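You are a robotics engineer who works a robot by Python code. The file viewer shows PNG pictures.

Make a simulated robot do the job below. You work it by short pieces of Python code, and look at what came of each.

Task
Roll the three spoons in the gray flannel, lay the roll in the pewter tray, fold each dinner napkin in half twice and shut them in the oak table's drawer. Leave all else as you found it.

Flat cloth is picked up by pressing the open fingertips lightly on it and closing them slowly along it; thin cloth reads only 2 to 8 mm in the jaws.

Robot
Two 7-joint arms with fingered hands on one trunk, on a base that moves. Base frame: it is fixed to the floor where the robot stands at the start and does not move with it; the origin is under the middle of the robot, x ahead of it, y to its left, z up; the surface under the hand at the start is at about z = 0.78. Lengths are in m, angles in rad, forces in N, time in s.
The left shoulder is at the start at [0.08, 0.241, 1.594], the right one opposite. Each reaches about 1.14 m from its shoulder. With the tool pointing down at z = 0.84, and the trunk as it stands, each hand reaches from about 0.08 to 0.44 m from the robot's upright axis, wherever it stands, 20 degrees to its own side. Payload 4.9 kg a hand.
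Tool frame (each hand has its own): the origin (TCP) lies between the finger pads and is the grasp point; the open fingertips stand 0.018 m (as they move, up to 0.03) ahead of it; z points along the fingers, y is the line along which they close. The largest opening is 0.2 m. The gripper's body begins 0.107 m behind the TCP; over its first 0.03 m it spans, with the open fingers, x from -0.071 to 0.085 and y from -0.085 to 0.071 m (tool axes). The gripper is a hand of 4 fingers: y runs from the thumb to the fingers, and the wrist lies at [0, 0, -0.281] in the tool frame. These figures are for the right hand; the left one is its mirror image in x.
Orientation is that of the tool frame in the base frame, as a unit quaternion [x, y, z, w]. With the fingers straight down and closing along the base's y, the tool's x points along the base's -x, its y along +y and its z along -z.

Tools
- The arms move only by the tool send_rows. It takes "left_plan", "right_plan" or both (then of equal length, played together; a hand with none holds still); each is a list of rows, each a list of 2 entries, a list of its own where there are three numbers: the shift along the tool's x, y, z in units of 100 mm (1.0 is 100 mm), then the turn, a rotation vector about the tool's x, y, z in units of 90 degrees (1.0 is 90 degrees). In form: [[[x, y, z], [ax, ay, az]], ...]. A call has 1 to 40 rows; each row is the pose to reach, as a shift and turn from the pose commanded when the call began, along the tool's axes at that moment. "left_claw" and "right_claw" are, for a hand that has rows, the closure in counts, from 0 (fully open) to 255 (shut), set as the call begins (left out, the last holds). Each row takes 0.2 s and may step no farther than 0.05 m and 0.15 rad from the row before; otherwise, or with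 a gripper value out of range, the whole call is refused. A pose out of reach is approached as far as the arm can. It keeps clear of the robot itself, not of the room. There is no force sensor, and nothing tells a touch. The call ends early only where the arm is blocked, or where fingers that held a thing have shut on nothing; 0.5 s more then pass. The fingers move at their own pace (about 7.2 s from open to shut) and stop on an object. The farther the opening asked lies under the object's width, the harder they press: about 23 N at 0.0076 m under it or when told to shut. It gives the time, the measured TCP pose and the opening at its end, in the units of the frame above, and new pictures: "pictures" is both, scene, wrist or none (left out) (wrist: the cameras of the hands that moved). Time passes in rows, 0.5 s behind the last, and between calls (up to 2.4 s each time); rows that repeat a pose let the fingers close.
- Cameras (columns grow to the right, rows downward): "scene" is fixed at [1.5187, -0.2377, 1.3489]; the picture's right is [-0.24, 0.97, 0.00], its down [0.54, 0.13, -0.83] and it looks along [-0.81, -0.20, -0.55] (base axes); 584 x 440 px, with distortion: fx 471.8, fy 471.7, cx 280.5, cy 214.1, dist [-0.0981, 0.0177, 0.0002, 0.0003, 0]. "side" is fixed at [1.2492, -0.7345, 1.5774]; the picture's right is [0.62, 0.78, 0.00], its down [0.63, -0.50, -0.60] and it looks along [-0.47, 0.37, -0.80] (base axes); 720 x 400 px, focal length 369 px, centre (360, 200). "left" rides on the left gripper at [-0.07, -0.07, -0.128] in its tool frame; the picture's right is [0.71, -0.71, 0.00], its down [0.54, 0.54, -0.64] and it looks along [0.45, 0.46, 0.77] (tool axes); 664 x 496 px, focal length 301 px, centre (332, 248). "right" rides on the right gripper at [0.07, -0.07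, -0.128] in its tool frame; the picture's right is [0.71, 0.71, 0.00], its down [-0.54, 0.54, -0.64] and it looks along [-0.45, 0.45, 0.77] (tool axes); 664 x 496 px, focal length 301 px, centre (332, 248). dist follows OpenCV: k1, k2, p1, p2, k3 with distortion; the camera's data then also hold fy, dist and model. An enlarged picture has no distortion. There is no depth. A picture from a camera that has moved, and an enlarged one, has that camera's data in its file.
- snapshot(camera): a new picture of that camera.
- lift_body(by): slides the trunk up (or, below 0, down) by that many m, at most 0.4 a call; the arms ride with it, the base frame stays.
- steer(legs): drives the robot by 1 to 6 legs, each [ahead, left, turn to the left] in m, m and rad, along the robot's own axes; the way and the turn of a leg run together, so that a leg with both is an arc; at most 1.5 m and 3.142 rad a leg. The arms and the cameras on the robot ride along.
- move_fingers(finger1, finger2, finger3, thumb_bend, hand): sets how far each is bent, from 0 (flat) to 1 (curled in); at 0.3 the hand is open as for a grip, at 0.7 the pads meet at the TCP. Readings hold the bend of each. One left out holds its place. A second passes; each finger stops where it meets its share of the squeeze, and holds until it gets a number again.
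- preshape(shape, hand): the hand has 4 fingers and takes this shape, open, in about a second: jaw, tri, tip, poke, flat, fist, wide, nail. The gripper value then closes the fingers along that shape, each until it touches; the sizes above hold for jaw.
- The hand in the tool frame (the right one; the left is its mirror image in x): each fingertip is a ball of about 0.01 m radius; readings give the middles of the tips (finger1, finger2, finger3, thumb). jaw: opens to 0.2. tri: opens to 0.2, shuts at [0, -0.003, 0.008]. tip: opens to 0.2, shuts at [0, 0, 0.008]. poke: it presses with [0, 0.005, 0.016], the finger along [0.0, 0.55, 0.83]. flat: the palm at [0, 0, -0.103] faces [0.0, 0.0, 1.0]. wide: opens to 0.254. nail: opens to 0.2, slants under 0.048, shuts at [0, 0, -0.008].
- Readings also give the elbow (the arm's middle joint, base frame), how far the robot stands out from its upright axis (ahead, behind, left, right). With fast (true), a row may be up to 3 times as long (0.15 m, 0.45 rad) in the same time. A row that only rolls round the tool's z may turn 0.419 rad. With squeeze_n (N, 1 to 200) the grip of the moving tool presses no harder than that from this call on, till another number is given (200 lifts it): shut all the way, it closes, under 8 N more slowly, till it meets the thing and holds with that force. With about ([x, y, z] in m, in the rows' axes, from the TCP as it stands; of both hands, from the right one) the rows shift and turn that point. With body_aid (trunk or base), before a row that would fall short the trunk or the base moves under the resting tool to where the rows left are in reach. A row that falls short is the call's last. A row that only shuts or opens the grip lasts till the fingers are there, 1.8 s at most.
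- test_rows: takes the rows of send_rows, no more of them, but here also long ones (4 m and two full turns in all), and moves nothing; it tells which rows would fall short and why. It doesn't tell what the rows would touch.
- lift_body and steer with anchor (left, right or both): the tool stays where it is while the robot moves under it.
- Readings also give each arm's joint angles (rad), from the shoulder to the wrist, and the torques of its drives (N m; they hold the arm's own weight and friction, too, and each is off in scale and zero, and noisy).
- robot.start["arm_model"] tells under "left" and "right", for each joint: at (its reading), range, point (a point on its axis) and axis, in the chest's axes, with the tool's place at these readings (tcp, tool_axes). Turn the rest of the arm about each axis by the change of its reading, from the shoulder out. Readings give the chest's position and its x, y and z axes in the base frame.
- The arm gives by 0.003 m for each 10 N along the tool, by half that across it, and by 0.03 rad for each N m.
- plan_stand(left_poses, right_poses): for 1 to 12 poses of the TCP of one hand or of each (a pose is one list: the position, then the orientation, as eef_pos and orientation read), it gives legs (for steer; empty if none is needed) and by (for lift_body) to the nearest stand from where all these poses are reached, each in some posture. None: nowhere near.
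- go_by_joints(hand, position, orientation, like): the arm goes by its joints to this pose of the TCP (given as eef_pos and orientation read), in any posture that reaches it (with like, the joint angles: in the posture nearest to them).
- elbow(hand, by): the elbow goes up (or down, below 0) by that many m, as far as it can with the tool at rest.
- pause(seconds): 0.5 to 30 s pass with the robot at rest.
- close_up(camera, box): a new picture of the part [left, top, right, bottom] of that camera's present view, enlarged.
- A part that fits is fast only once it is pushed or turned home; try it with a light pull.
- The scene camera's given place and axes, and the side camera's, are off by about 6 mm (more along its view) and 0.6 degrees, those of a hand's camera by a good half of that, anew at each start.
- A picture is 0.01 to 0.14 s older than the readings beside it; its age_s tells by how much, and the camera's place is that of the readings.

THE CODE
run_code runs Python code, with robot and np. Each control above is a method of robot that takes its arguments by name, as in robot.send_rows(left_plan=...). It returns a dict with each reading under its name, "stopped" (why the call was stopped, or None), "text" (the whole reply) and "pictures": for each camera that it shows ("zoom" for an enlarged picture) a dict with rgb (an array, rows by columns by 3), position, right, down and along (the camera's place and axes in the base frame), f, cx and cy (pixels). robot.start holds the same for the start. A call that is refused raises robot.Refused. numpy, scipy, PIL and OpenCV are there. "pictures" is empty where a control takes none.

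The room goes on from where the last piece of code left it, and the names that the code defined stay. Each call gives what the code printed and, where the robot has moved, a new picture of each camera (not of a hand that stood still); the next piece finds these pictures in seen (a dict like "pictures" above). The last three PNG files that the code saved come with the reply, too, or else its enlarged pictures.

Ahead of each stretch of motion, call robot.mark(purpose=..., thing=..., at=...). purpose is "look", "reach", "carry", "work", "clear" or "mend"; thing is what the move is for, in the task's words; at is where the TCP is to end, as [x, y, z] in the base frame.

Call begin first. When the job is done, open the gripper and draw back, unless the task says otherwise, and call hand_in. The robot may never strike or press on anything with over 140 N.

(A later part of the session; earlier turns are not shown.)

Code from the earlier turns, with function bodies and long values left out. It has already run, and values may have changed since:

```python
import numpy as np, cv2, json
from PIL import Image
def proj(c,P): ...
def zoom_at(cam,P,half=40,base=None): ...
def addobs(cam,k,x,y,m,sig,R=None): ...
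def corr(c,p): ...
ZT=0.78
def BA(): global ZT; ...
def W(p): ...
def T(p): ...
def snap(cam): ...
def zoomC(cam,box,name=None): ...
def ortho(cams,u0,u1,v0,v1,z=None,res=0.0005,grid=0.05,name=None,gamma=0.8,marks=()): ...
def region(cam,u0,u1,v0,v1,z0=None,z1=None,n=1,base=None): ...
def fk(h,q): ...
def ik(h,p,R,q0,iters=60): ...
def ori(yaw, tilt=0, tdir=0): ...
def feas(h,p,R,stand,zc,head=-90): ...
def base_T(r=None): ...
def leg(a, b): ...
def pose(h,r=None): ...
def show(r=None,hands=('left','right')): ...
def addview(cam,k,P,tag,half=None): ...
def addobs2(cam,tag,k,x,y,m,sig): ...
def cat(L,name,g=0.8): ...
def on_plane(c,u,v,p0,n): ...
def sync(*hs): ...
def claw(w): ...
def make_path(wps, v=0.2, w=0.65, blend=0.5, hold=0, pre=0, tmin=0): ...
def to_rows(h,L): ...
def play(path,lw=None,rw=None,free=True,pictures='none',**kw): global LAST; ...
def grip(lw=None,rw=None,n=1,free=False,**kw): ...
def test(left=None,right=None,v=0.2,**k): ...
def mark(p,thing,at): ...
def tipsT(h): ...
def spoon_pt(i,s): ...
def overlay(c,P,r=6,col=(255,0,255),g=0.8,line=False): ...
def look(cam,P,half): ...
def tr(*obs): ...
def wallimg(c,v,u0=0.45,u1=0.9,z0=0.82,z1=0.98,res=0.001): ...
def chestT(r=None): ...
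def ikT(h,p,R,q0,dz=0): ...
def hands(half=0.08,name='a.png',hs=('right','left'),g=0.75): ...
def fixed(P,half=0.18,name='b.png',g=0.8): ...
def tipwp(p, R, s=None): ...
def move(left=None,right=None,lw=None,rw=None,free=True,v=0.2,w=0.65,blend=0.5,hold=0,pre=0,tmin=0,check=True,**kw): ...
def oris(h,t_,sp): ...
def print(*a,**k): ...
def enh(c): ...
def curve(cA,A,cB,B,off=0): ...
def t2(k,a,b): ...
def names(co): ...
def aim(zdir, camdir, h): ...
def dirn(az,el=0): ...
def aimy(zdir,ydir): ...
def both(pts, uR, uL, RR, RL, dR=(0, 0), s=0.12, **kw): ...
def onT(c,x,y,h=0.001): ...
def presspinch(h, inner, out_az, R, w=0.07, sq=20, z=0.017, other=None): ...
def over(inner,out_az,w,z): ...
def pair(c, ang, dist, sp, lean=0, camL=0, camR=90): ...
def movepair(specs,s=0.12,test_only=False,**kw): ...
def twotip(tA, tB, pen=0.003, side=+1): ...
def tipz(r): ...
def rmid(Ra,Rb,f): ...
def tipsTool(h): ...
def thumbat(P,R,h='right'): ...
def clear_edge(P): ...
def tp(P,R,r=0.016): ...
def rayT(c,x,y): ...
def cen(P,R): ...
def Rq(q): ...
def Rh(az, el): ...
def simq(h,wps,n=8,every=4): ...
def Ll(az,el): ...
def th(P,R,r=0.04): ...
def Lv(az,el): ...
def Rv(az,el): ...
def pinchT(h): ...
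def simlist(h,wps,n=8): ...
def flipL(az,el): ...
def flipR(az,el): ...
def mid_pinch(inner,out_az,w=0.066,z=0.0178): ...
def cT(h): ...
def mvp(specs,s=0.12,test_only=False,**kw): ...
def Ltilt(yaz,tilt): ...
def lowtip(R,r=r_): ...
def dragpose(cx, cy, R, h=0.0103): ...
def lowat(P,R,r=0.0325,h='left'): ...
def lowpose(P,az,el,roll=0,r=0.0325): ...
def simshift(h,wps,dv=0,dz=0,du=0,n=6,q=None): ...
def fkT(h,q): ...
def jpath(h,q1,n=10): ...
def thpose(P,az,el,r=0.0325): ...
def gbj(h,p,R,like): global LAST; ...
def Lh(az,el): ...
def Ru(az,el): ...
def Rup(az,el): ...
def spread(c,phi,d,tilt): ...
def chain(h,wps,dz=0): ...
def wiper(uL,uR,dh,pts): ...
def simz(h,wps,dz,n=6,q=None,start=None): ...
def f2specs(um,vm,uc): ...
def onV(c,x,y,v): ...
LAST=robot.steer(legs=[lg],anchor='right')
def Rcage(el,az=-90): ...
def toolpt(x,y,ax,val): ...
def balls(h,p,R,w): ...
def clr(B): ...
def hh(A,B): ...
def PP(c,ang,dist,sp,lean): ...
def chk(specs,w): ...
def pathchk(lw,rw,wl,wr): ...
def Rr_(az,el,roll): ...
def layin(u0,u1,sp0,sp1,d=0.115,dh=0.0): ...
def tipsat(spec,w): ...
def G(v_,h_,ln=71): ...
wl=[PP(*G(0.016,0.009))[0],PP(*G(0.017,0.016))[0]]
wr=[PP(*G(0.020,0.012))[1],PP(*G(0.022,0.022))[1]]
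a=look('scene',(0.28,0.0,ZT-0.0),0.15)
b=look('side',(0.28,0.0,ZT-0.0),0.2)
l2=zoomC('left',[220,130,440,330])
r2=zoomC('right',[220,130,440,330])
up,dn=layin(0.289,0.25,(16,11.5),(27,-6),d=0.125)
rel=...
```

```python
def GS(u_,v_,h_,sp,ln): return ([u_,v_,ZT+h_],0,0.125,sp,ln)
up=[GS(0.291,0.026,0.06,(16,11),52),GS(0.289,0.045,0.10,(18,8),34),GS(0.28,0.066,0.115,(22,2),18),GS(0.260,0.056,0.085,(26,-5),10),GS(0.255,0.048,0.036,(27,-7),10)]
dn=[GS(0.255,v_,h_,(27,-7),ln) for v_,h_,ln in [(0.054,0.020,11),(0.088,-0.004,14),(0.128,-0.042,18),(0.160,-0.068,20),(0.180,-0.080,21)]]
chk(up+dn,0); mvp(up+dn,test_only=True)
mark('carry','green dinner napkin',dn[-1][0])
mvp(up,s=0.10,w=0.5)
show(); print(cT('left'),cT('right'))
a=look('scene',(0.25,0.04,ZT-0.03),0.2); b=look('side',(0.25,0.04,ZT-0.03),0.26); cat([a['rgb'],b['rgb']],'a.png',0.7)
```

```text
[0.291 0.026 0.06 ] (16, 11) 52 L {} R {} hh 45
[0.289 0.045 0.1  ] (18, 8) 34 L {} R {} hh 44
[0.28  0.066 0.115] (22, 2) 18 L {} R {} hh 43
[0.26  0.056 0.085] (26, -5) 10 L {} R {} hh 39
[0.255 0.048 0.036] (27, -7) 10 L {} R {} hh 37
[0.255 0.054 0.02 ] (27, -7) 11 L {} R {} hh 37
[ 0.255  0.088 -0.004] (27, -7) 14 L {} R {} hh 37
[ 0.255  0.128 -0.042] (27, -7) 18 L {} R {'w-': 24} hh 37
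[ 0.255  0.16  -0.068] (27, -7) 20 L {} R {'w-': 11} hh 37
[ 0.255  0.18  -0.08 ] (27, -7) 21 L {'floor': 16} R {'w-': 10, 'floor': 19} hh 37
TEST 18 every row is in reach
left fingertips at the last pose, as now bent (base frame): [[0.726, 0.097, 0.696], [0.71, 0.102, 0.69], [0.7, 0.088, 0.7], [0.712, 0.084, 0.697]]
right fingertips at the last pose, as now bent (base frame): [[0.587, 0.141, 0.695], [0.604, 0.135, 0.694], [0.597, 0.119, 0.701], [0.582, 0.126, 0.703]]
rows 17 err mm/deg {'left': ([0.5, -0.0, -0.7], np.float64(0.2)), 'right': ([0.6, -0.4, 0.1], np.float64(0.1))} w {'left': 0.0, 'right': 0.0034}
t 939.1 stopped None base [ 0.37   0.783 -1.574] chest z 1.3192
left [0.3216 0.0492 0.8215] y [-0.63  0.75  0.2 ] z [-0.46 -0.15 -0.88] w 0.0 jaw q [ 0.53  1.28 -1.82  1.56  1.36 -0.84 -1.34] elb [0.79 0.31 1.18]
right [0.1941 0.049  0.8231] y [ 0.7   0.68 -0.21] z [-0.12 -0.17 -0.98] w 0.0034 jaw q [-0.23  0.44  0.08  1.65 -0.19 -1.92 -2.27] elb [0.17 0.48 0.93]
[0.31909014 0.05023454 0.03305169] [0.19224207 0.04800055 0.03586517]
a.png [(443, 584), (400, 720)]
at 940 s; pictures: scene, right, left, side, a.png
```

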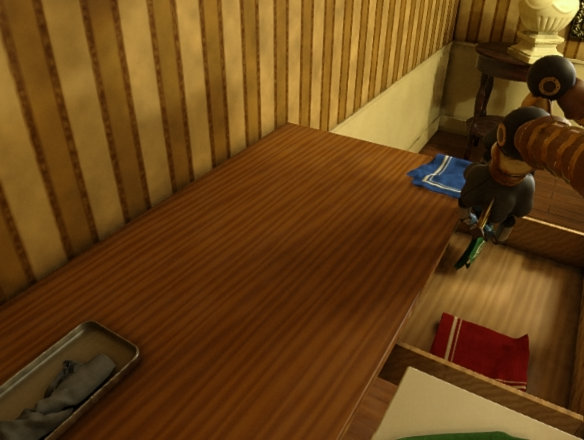

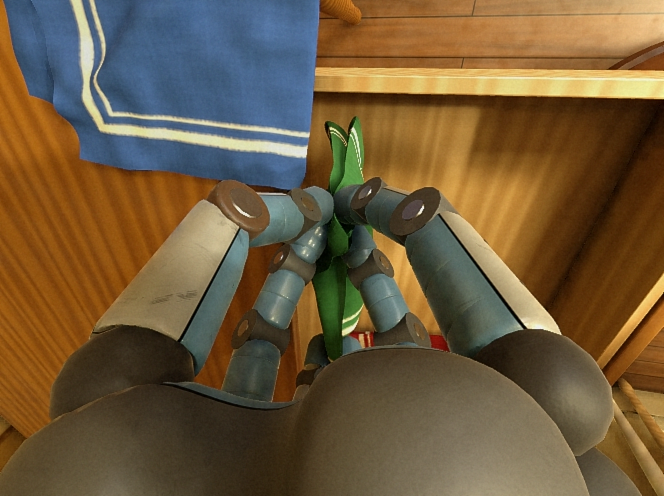

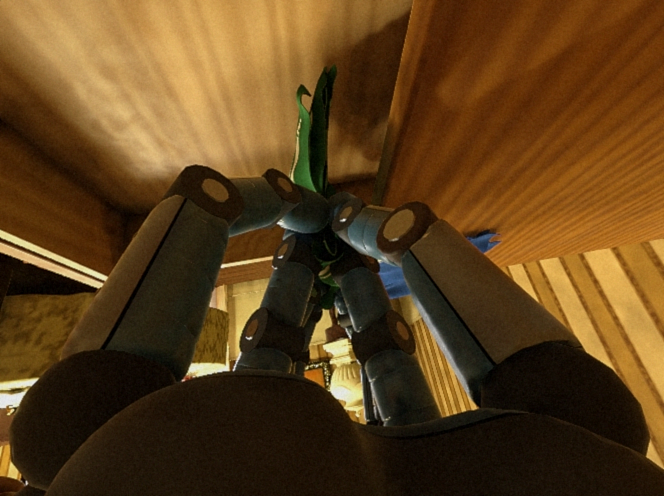

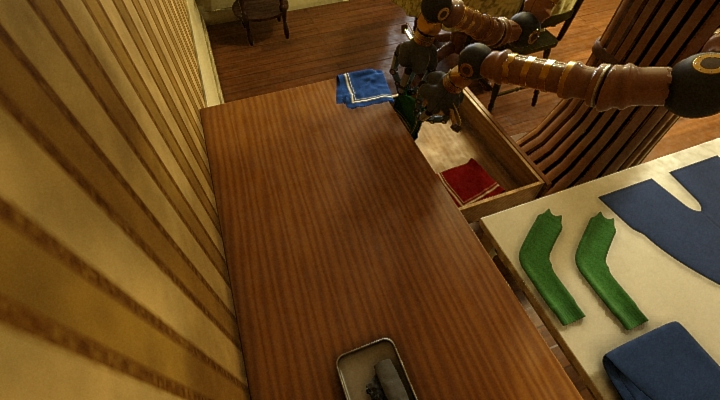

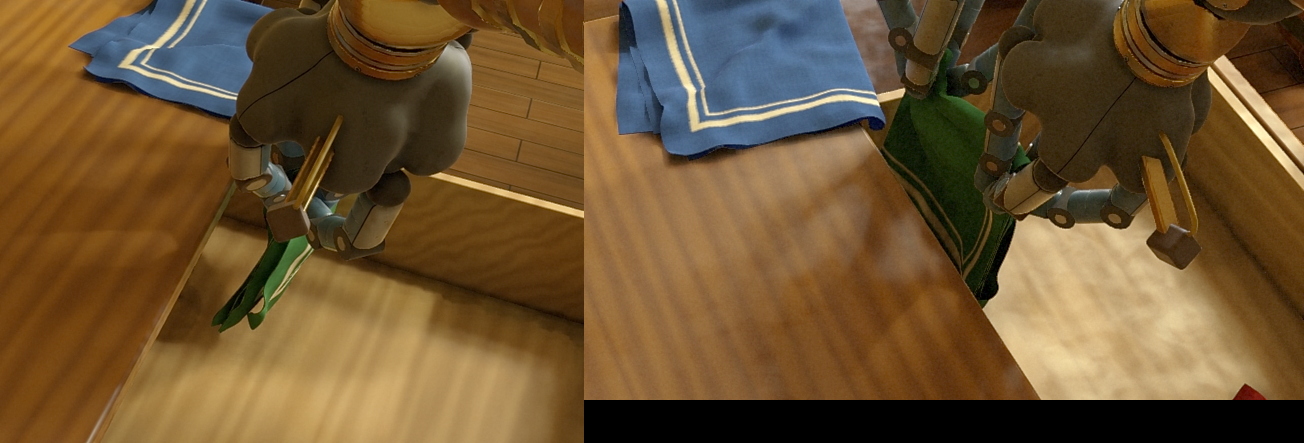

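```python
l2=zoomC('left',[240,50,400,170]); a=look('scene',(0.31,0.05,ZT-0.085),0.06); cat([l2['rgb'],a['rgb']],'a.png',0.5)
```

```text
a.png [(496, 664), (443, 584)]
at 940 s; pictures: a.png
```

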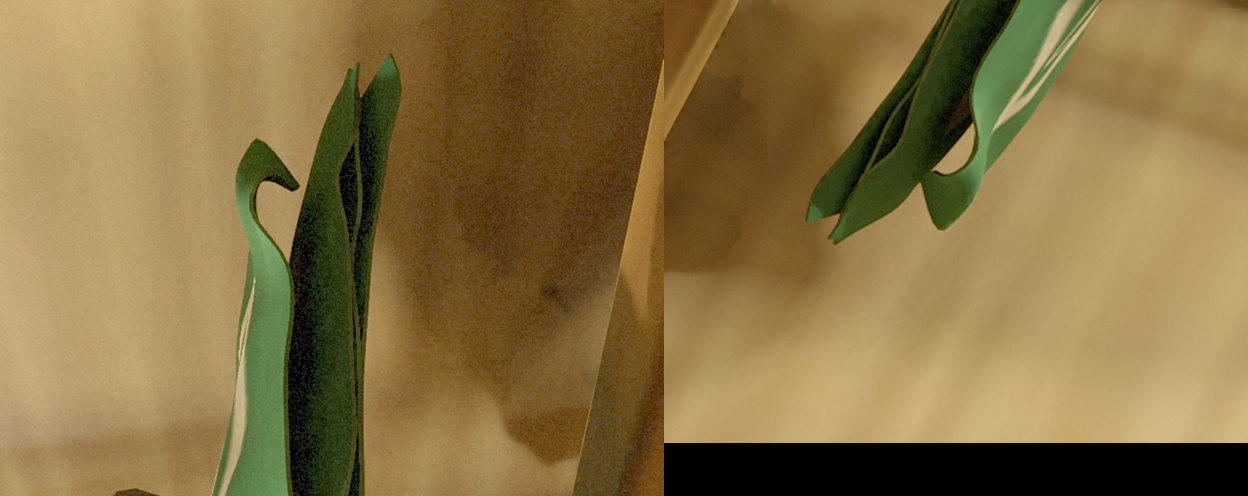

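```python
tr((l2,391,55),(a,807-664,221)); tr((l2,357,65),(a,835-664,243))
mvp(dn,s=0.08,w=0.5)
a=look('scene',(0.25,0.10,ZT-0.09),0.19); b=look('side',(0.25,0.10,ZT-0.09),0.24); cat([a['rgb'],b['rgb']],'a.png',0.7)
show()
```

```text
[ 0.3179  0.0226 -0.0923] err 0.1
[ 0.3105  0.0279 -0.101 ] err 0.5
rows 14 err mm/deg {'left': ([0.2, -0.7, 0.2], np.float64(0.1)), 'right': ([0.1, -0.1, -0.2], np.float64(0.5))} w {'left': 0.0, 'right': 0.0034}
a.png [(443, 584), (400, 720)]
t 943.6 stopped None base [ 0.37   0.783 -1.574] chest z 1.3179
left [0.3213 0.1818 0.706 ] y [-0.63  0.77  0.05] z [-0.45 -0.32 -0.83] w 0.0 jaw q [ 0.72  1.02 -2.05  1.83  0.6  -0.79 -0.96] elb [0.82 0.4  1.07]
right [0.1936 0.1828 0.7064] y [ 0.7   0.63 -0.33] z [-0.12 -0.35 -0.93] w 0.0034 jaw q [-0.28 -0.04  0.04  1.95 -0.2  -1.59 -2.13] elb [0.13 0.68 0.87]
at 944 s; pictures: scene, right, left, side, a.png
```

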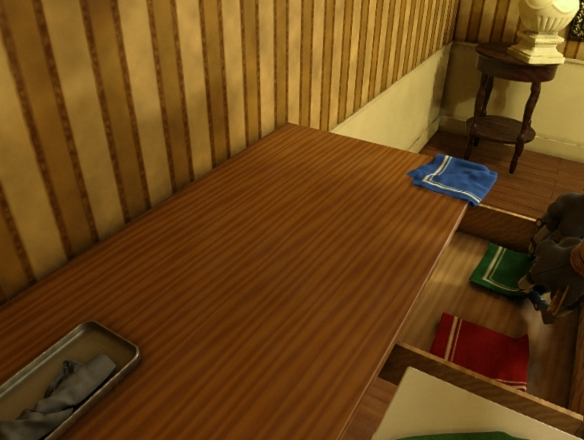

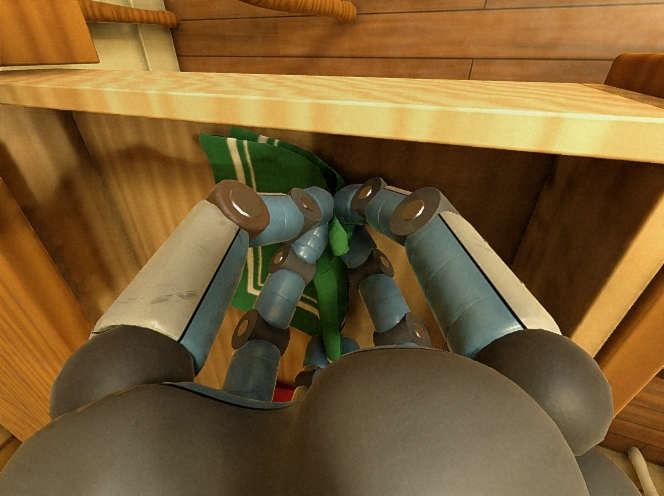

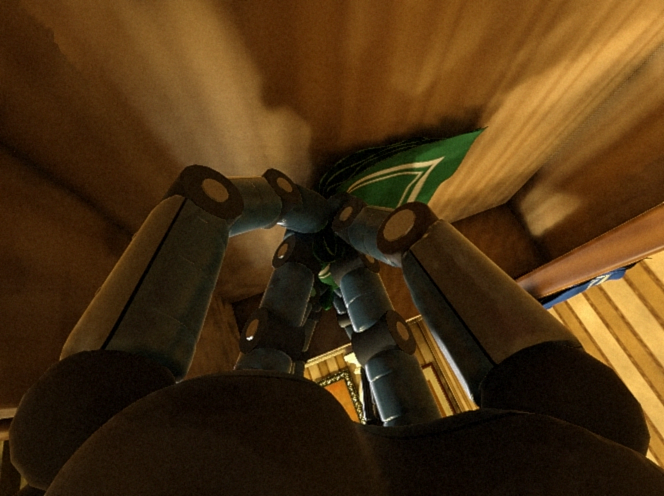

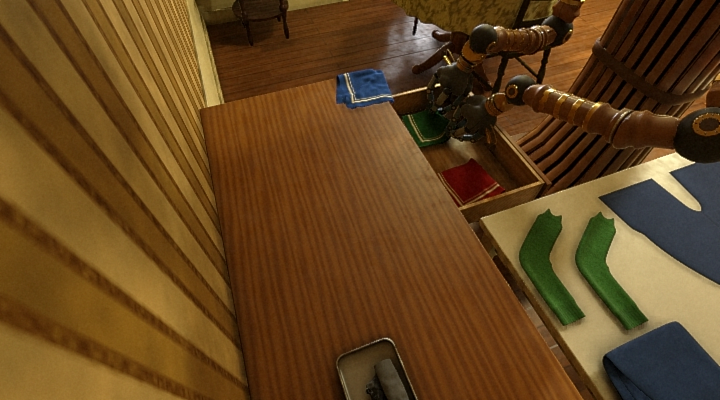

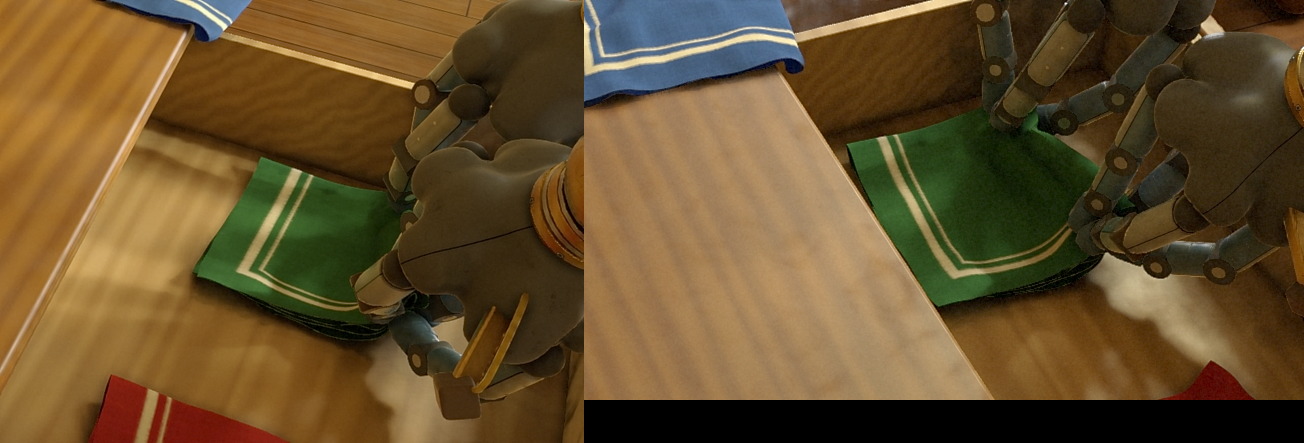

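```python
rel=[GS(0.257,0.206,-0.070,(27,-7),13),GS(0.259,0.220,-0.040,(27,-5),12),GS(0.255,0.212,0.02,(25,-2),20)]
chk([GS(0.256,0.183,-0.079,(27,-7),20)]+rel,0.03)
mark('clear','green dinner napkin',rel[-1][0])
mvp([GS(0.256,0.183,-0.079,(27,-7),20)],lw=0.03,rw=0.03,tmin=1.0,free=False)
mvp(rel,s=0.08)
show()
a=look('scene',(0.33,0.12,ZT-0.09),0.26); b=look('side',(0.33,0.12,ZT-0.09),0.32); cat([a['rgb'],b['rgb']],'a.png',0.7)
r=snap('right'); l=snap('left')
ortho([b],-0.06,0.26,-0.21,0.08,z=ZT+0.004,name='b.png',res=0.0004) if False else None
```

```text
[ 0.256  0.183 -0.079] (27, -7) 20 L {'front': 20, 'floor': 10} R {'w-': 4, 'front': 22, 'floor': 16} hh 26
[ 0.257  0.206 -0.07 ] (27, -7) 13 L {'front': 10, 'floor': 21} R {'w-': 8, 'front': 8} hh 26
[ 0.259  0.22  -0.04 ] (27, -5) 12 L {'front': 1} R {'w-': 20, 'front': 11} hh 28
[0.255 0.212 0.02 ] (25, -2) 20 L {} R {} hh 29
rows 5 err mm/deg {'left': ([-0.5, -0.0, 0.3], np.float64(0.3)), 'right': ([0.1, 0.1, 0.0], np.float64(0.6))} w {'left': 0.0322, 'right': 0.031}
rows 10 err mm/deg {'left': ([-1.0, 0.6, 0.1], np.float64(0.4)), 'right': ([-0.8, 0.7, 0.4], np.float64(0.4))} w {'left': 0.0319, 'right': 0.031}
t 947.4 stopped None base [ 0.37   0.783 -1.574] chest z 1.3179
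left [0.3199 0.2151 0.8061] y [-0.64  0.77  0.03] z [-0.42 -0.31 -0.85] w 0.0319 jaw q [ 0.72  1.13 -1.97  2.08  0.66 -1.02 -0.84] elb [0.84 0.38 1.11]
right [0.192  0.2154 0.8071] y [ 0.71  0.65 -0.27] z [-0.03 -0.35 -0.94] w 0.031 jaw q [-0.25 -0.03  0.05  2.21 -0.1  -1.83 -2.19] elb [0.13 0.67 0.87]
a.png [(443, 584), (400, 720)]
at 947 s; pictures: scene, right, left, side, a.png
```

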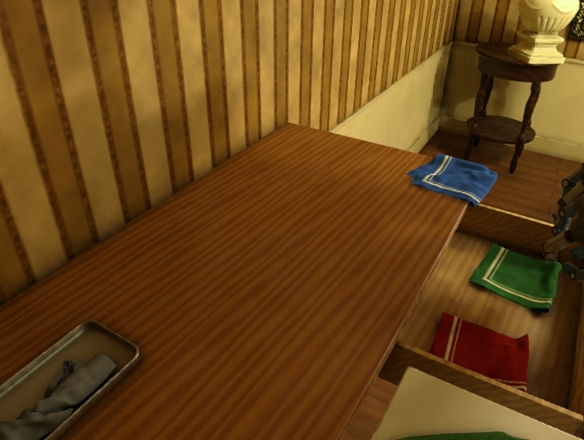

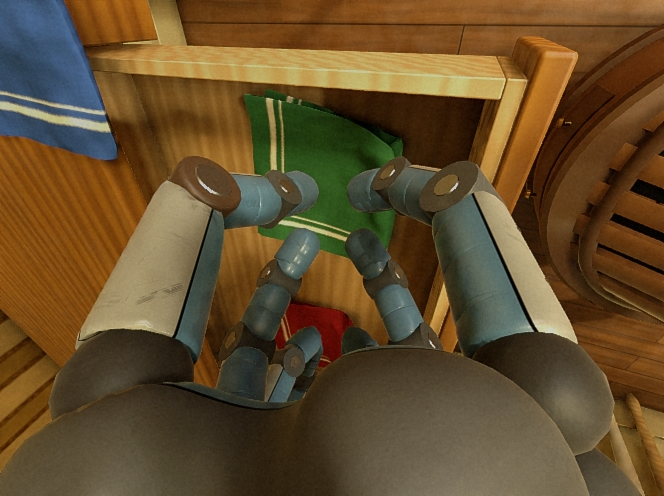

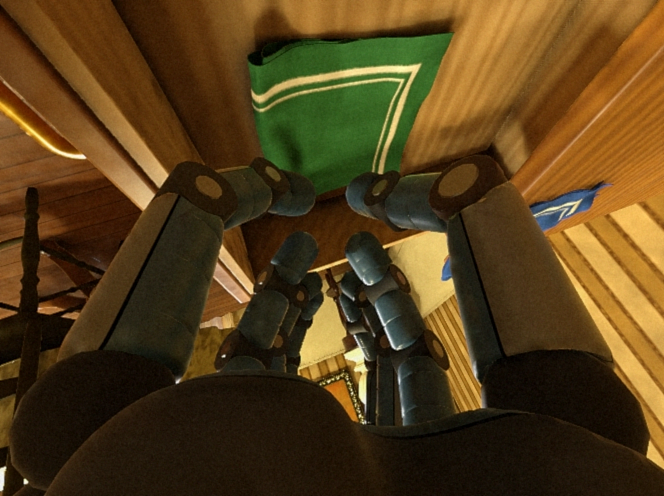

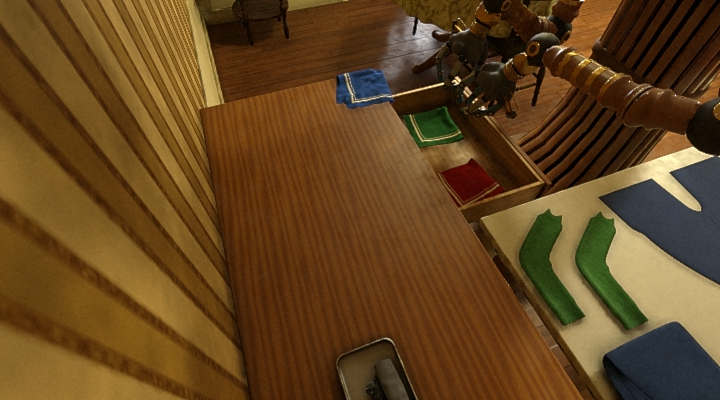

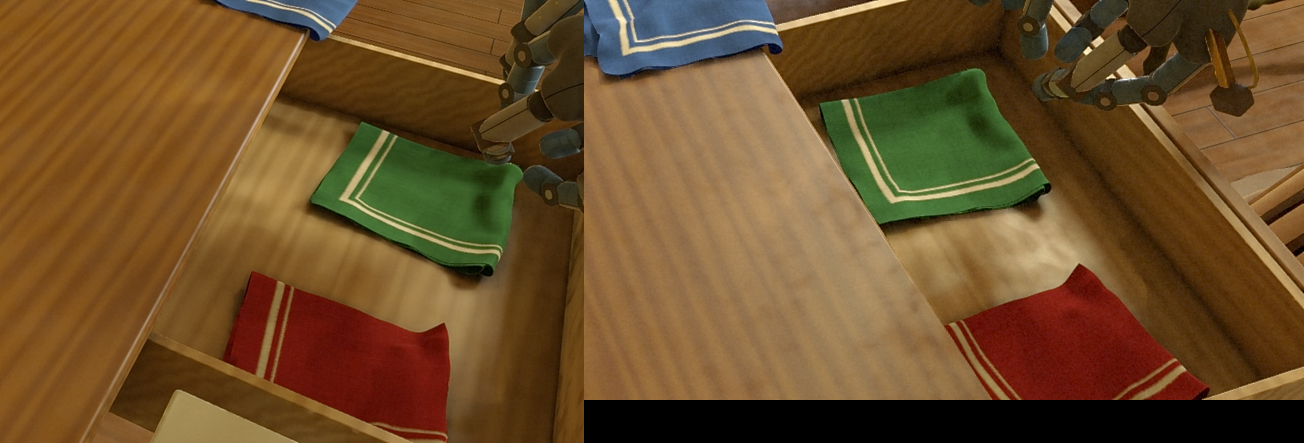

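```python
a=look('scene',(0.16,-0.07,ZT),0.125); b=look('side',(0.16,-0.08,ZT),0.13); cat([a['rgb'],b['rgb']],'a.png',0.6)
a2=look('scene',(0.16,-0.14,ZT),0.06); b2=look('side',(0.16,-0.14,ZT),0.07); cat([a2['rgb'],b2['rgb']],'b.png',0.55)
l2=zoomC('left',[515,165,635,250]); cat([l2['rgb']],'c.png',0.5)
```

```text
a.png [(443, 584), (400, 720)]
b.png [(443, 584), (400, 720)]
c.png [(496, 664)]
at 947 s; pictures: a.png, b.png, c.png
```

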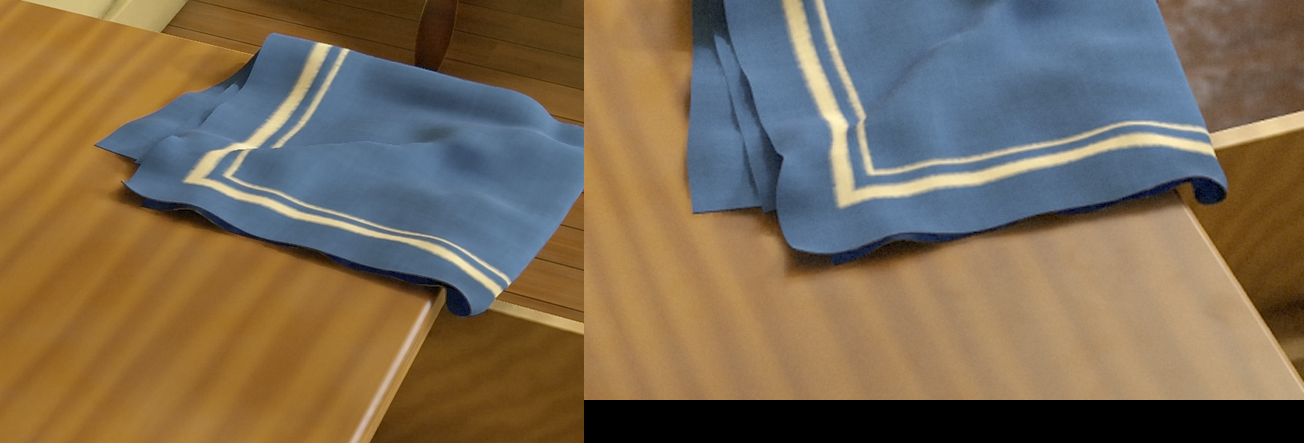

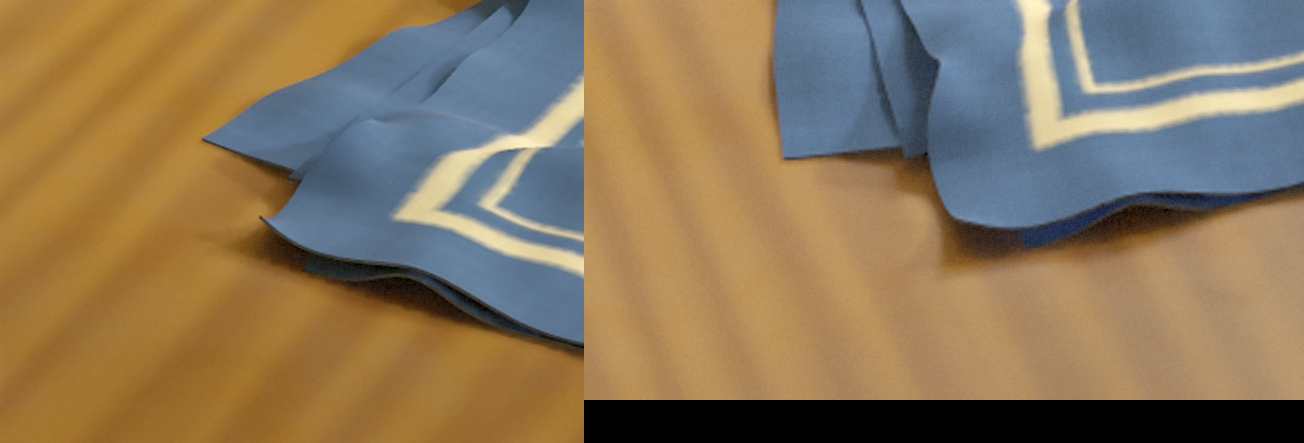

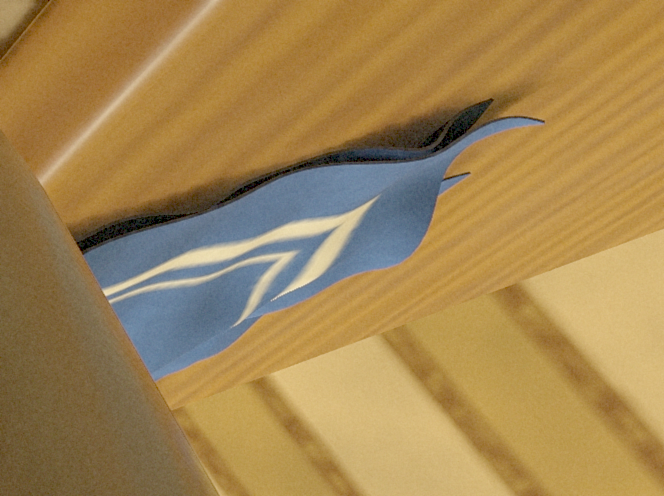

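```python
Cn=[tr((a2,261,217),(b2,952-584,217)),tr((a2,289,178),(b2,905-584,158)),tr((a2,203,139),(b2,785-584,158)),tr((a2,305,268),(b2,1025-584,247))]
Cn=np.array(Cn); print(np.round(np.linalg.norm(Cn[:,None]-Cn[None],axis=2),3))
```

```text
[ 0.1724 -0.1425  0.006 ] err 0.1
[ 0.1482 -0.1444  0.0034] err 0.1
[ 0.1373 -0.1672  0.0014] err 0.0
[ 0.1807 -0.1296  0.0013] err 0.2
[[0.    0.024 0.043 0.016]
 [0.024 0.    0.025 0.036]
 [0.043 0.025 0.    0.057]
 [0.016 0.036 0.057 0.   ]]
at 947 s; pictures: none, as the robot has not moved
```

```python
s2=snap('side'); im=Image.fromarray(s2['rgb']).resize((1440,800)); from PIL import ImageDraw; d=ImageDraw.Draw(im)
bu,bv,_=base_T()
for z_,rad,col in [(0.70,0.20,'red'),(0.70,0.15,'yellow'),(0.3,0.25,'cyan'),(1.0,0.15,'lime')]:
    pts=[tuple(2*np.array(proj(s2,W((bu+rad*np.cos(t),bv+rad*np.sin(t),z_))))) for t in np.linspace(0,2*np.pi,60)]; d.line(pts,fill=col,width=1)
im.save('a.png'); print(LAST['text'].split('stands')[1][:60])
```

```text
 out: [0.62, 0.3, 0.55, 0.34]
chest position: [0.9458, 0.641
at 947 s; pictures: a.png
```

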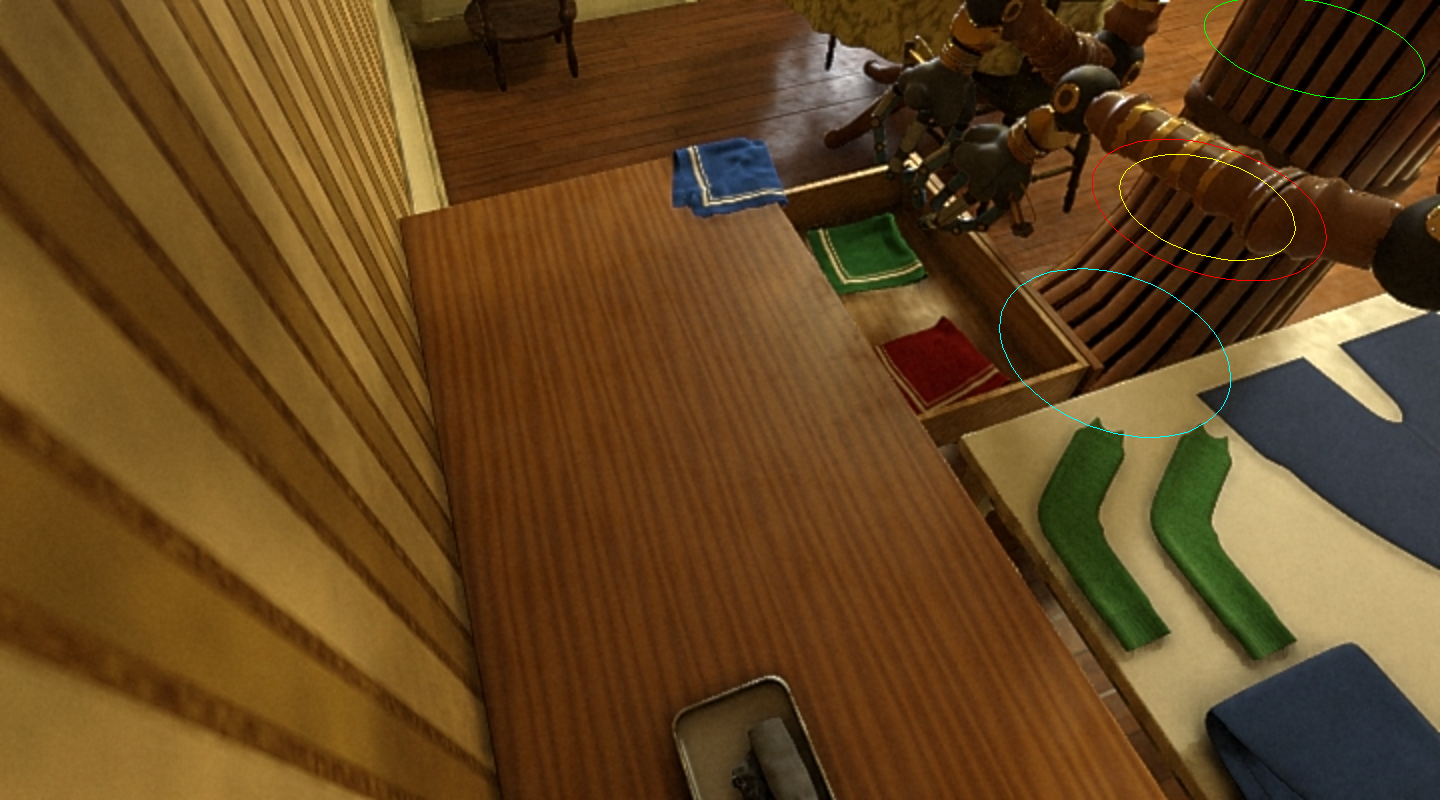

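```python
def RP(u_,v_,h_,s_,ln,ang=0):
    return pair([u_,v_,ZT+h_],ang,0.0,(0,s_),ln,camL=0,camR=180)[1]
for x,w_ in [((0.092,0.07,0.010,8,56),0.06),((0.092,0.012,0.008,8,56),0.06),((0.092,0.010,0.018,8,56),0.0)]:
    print({k:round(v*1000) for k,v in clr(balls('right',*RP(*x),w_)).items() if v<0.03})
pl,Rl=pose('left')
rw_=[RP(0.14,0.16,0.035,3,38),RP(0.092,0.072,0.010,8,56)]
lw_=[(np.array([0.40,0.19,ZT+0.07]),Rl),(np.array([0.46,0.16,ZT+0.12]),Rl)]
pathchk(lw_,rw_,0.032,0.06); print(*simz('right',rw_,0),sep='\n')
mark('mend','blue dinner napkin',RP(0.092,0.010,0.018,8,56)[0])
move(right=rw_,rw=0.06,v=0.15)
show(); print(tipsT('right')-[0,0,ZT])
a=look('scene',(0.09,0.02,ZT),0.14); b=look('side',(0.09,0.02,ZT),0.18); cat([a['rgb'],b['rgb']],'a.png',0.7)
r2=zoomC('right',[180,20,480,320]); cat([r2['rgb']],'b.png',0.6)
```

```text
{'w-': 10}
{'top': 12, 'w-': 8}
{'top': 4}
N 8 {'R w-': (10, 7)}
[[-0.16 -0.12  0.15  2.22  0.06 -1.43 -2.35  0.12  0.72  0.87]
 [-0.1  -0.11  0.26  1.97  0.36 -0.93 -2.65  0.12  0.71  0.87]]
0.0001
rows 9 err mm/deg {'right': ([1.3, -0.3, 0.1], np.float64(0.3))} w {'right': 0.0608}
t 950.4 stopped None base [ 0.37   0.783 -1.574] chest z 1.3179
left [0.3196 0.2152 0.8059] y [-0.64  0.77  0.03] z [-0.42 -0.31 -0.85] w 0.0319 jaw q [ 0.72  1.13 -1.97  2.08  0.66 -1.02 -0.84] elb [0.84 0.38 1.11]
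right [0.0922 0.0783 0.7937] y [ 0.7   0.48 -0.53] z [ 0.14 -0.82 -0.55] w 0.0608 jaw q [-0.1  -0.12  0.26  1.99  0.36 -0.93 -2.64] elb [0.11 0.71 0.87]
[[ 0.06506381  0.08440495 -0.01557575]
 [ 0.12095039  0.09101778 -0.01145494]
 [ 0.121313    0.05969866  0.03582277]
 [ 0.06569415  0.05250581  0.03190664]]
a.png [(443, 584), (400, 720)]
b.png [(496, 664)]
at 950 s; pictures: scene, right, side, a.png, b.png
```

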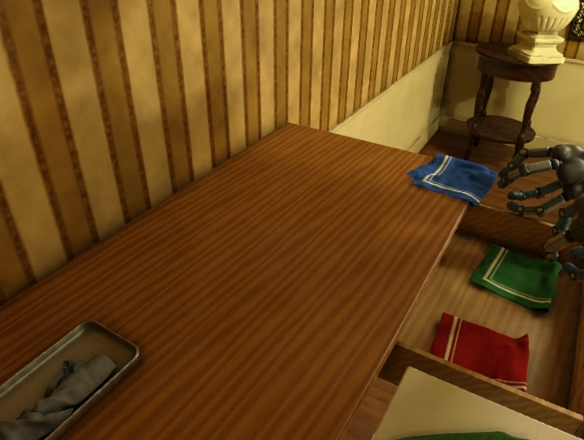

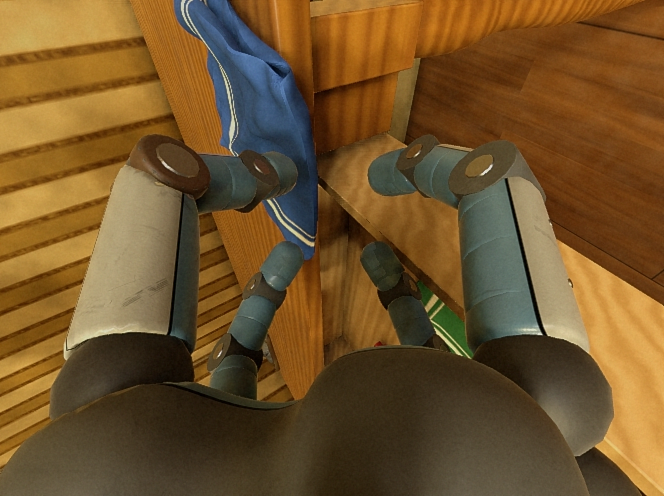

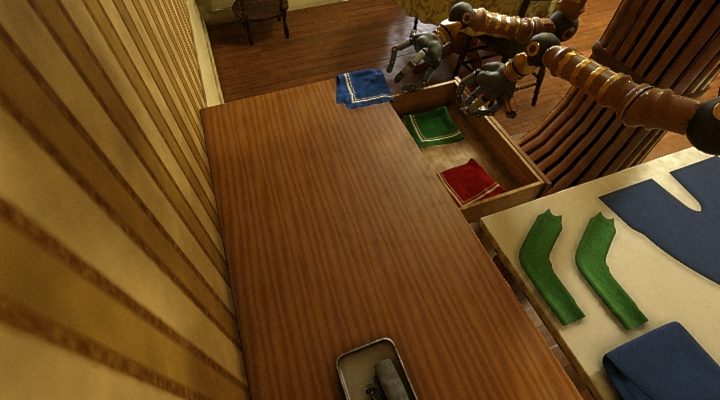

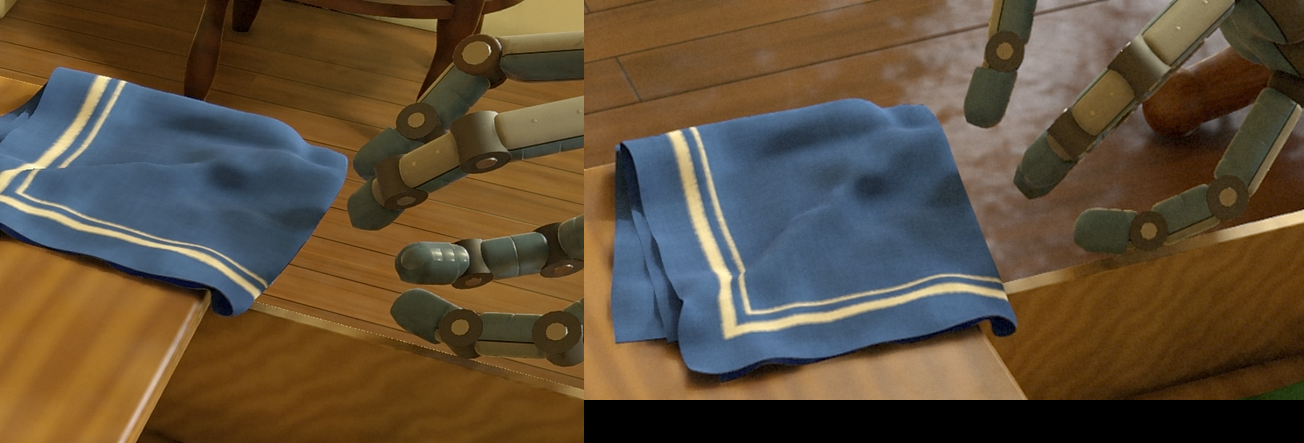

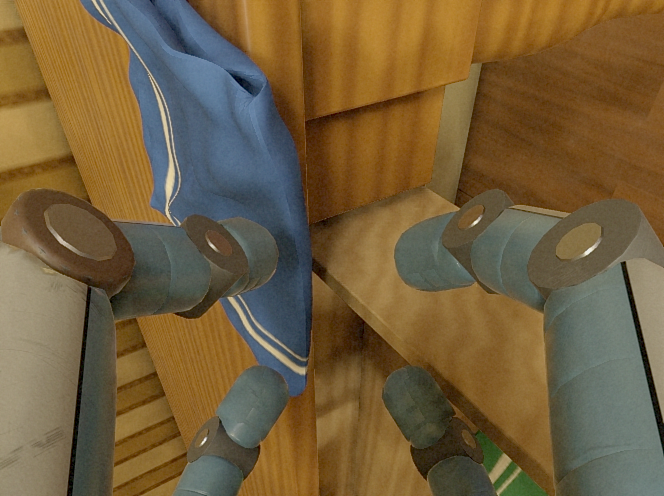

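```python
_=curve(r2,[(272,100),(292,140),(305,200),(311,270),(308,355)],a,[(340,153),(347,162),(343,180),(333,203),(310,236),(285,268),(265,290),(248,312)])
_=curve(a,[(346,160),(335,198),(310,236),(285,268),(265,290)],b,[(925-584,106),(942-584,128),(960-584,175),(980-584,225),(1003-584,283),(1016-584,325)])
```

```text
(272, 100) [0.029  0.0348 0.0083] 0.1
(292, 140) [0.0415 0.0356 0.0028] 0.0
(305, 200) [ 0.0633  0.0348 -0.0014] 0.1
(311, 270) [ 0.0971  0.031  -0.0052] 0.1
(308, 355) [ 0.1524  0.0246 -0.0054] 0.1
(346, 160) [0.0339 0.0342 0.0149] 0.0
(335, 198) [0.0637 0.0364 0.0068] 0.2
(310, 236) [0.0995 0.0329 0.0009] 0.0
(285, 268) [ 0.133   0.0287 -0.002 ] 0.2
(265, 290) [ 0.1586  0.0249 -0.0028] 0.1
at 950 s; pictures: none, as the robot has not moved
```

```python
for x,w_ in [((0.086,0.045,0.003,8,58),0.06),((0.086,0.010,0.003,8,58),0.06),((0.086,0.011,0.017,8,58),0.0)]:
    print({k:round(v*1000) for k,v in clr(balls('right',*RP(*x),w_)).items() if v<0.03})
move(right=[RP(0.086,0.048,0.003,8,58),RP(0.086,0.010,0.003,8,58)],v=0.06,free=False)
r2=zoomC('right',[200,110,470,330])
move(right=[RP(0.086,0.011,0.017,8,58)],rw=0,tmin=2.2,hold=1,squeeze_n=20)
r3=zoomC('right',[200,110,470,330]); cat([r2['rgb'],r3['rgb']],'b.png',0.6)
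a=look('scene',(0.09,-0.03,ZT),0.15); b=look('side',(0.09,-0.03,ZT),0.2); cat([a['rgb'],b['rgb']],'a.png',0.7); show()
```

```text
{'top': 24, 'w-': 2}
{'top': 9, 'w-': 2}
{'top': 4}
rows 8 err mm/deg {'right': ([0.1, 0.6, 0.4], np.float64(0.6))} w {'right': 0.0608}
rows 12 err mm/deg {'right': ([0.1, 0.9, -0.2], np.float64(0.3))} w {'right': 0.0}
b.png [(496, 664), (496, 664)]
a.png [(443, 584), (400, 720)]
t 957.4 stopped None base [ 0.37   0.783 -1.574] chest z 1.3179
left [0.3196 0.2152 0.806 ] y [-0.64  0.77  0.03] z [-0.42 -0.31 -0.85] w 0.0319 jaw q [ 0.72  1.13 -1.97  2.08  0.66 -1.02 -0.84] elb [0.84 0.38 1.11]
right [0.085  0.0186 0.8002] y [ 0.7   0.46 -0.54] z [ 0.14 -0.84 -0.52] w 0.0 jaw q [-0.09  0.    0.27  1.86  0.38 -0.9  -2.7 ] elb [0.12 0.66 0.87]
at 958 s; pictures: scene, right, side, b.png, a.png
```

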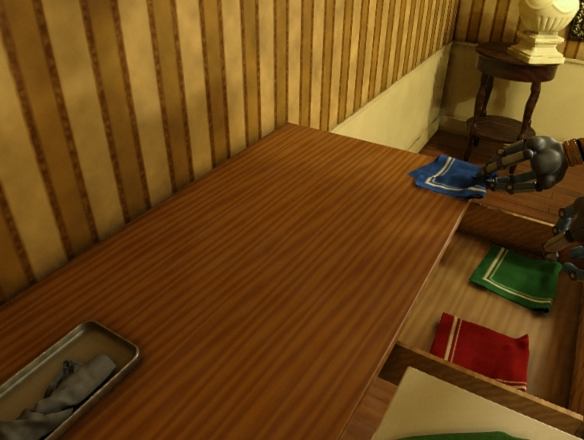

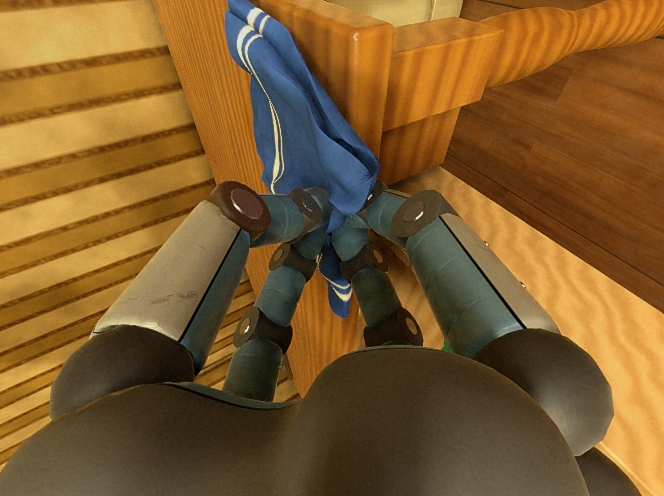

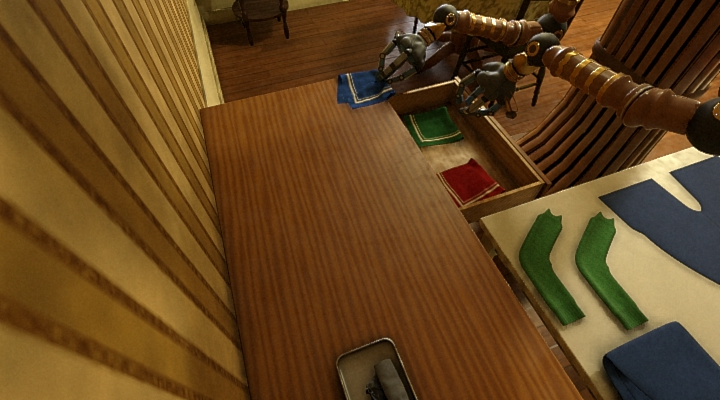

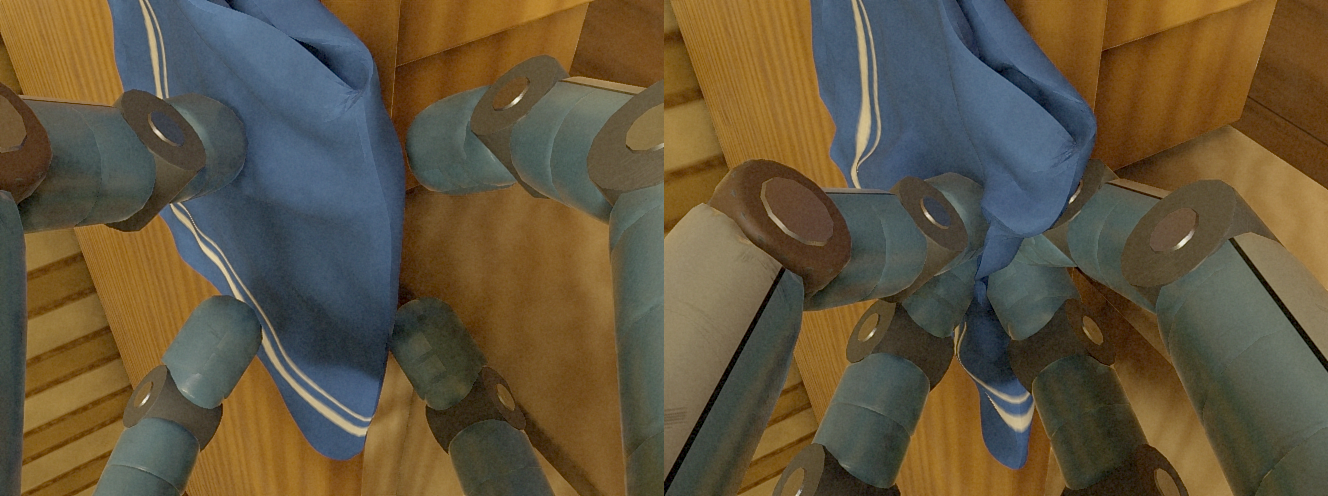

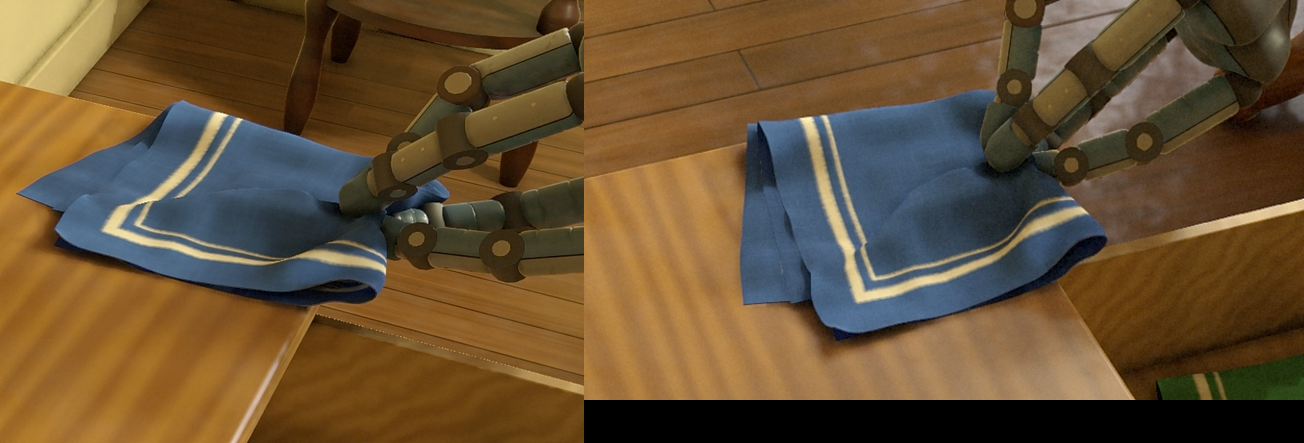

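```python
def simb(h,wps,dv,dz,q=None,start=None,n=6):
    # as simz, for a base shifted by dv along v: shift the targets the other way
    sh=np.array([0,-dv,0]); st=None if start is None else (start[0]+sh,start[1])
    return simz(h,[(w_[0]+sh,w_[1]) for w_ in wps],dz,n,q,st)
RLa=aimy(dirn(-148,18),dirn(-58,0))
rw_=[RP(0.095,0.015,0.08,10,45),RP(0.15,0.03,0.18,14,30,8),RP(0.32,0.12,0.29,20,22,32)]
pl,Rl=pose('left')
RLm=aimy(dirn(-140,-50),dirn(-170,30)); RLn=aimy(dirn(-140,-32),dirn(-70,45))
lw_=[(np.array([0.38,0.21,ZT+0.06]),rmid(Rl,RLm,0.4)),(np.array([0.46,0.22,ZT+0.10]),RLm),(np.array([0.50,0.23,ZT+0.13]),RLn)]
print(*simz('right',rw_,0),sep='\n')
Q,e=simz('left',lw_,0); print(Q,e)
Q2,e=simb('left',[(np.array([0.44,0.02,ZT+0.22]),RLa),(np.array([0.37,-0.02,ZT+0.25]),RLa),(np.array([0.45,-0.05,ZT+0.42]),aimy(dirn(-135,-20),dirn(-60,25))),(cen((0.529,-0.094,0.539),Lh(-112,-48)),Lh(-112,-48))],-0.173,0.12,q=Q[-1,:7],start=(np.array([0.50,0.057,ZT+0.25]),RLn)); print(Q2,e)
pathchk(lw_,rw_,0.032,0); test(left=lw_,right=rw_)
```

```text
[[-0.08  0.18  0.27  1.94  0.28 -1.37 -2.59  0.12  0.58  0.88]
 [-0.07  0.46  0.24  1.93  0.3  -1.93 -2.55  0.13  0.47  0.93]
 [ 0.46  0.8  -0.73  1.95  1.1  -1.97 -2.04  0.    0.38  1.03]]
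0.0002
[[ 0.96  1.05 -1.93  2.16  0.72 -1.02 -0.64  0.9   0.45  1.08]
 [ 1.31  0.92 -1.91  2.3   0.76 -1.09 -0.28  0.93  0.57  1.03]
 [ 1.79  0.74 -2.06  2.33  0.95 -0.87  0.42  0.9   0.73  0.97]] 0.0003
[[ 1.82  0.47 -2.19  1.65  2.61 -0.82 -0.61  0.79  0.71  1.03]
 [ 1.62  0.37 -2.04  1.66  2.51 -0.7  -0.54  0.75  0.67  1.01]
 [ 1.03  1.76 -2.09  2.33  2.72  0.49 -0.08  0.97  0.44  1.5 ]
 [ 1.21  1.96 -1.94  2.21  2.81  0.15 -0.83  0.99  0.52  1.59]] 0.1572
N 21 {'R top': (8, 0)}
TEST 21 every row is in reach
left fingertips at the last pose, as now bent (base frame): [[0.879, 0.092, 0.919], [0.891, 0.059, 0.92], [0.909, 0.065, 0.89], [0.897, 0.098, 0.889]]
right fingertips at the last pose, as now bent (base frame): [[0.687, 0.04, 1.062], [0.7, 0.04, 1.066], [0.702, 0.024, 1.072], [0.688, 0.022, 1.069]]
at 958 s; pictures: scene, side
```

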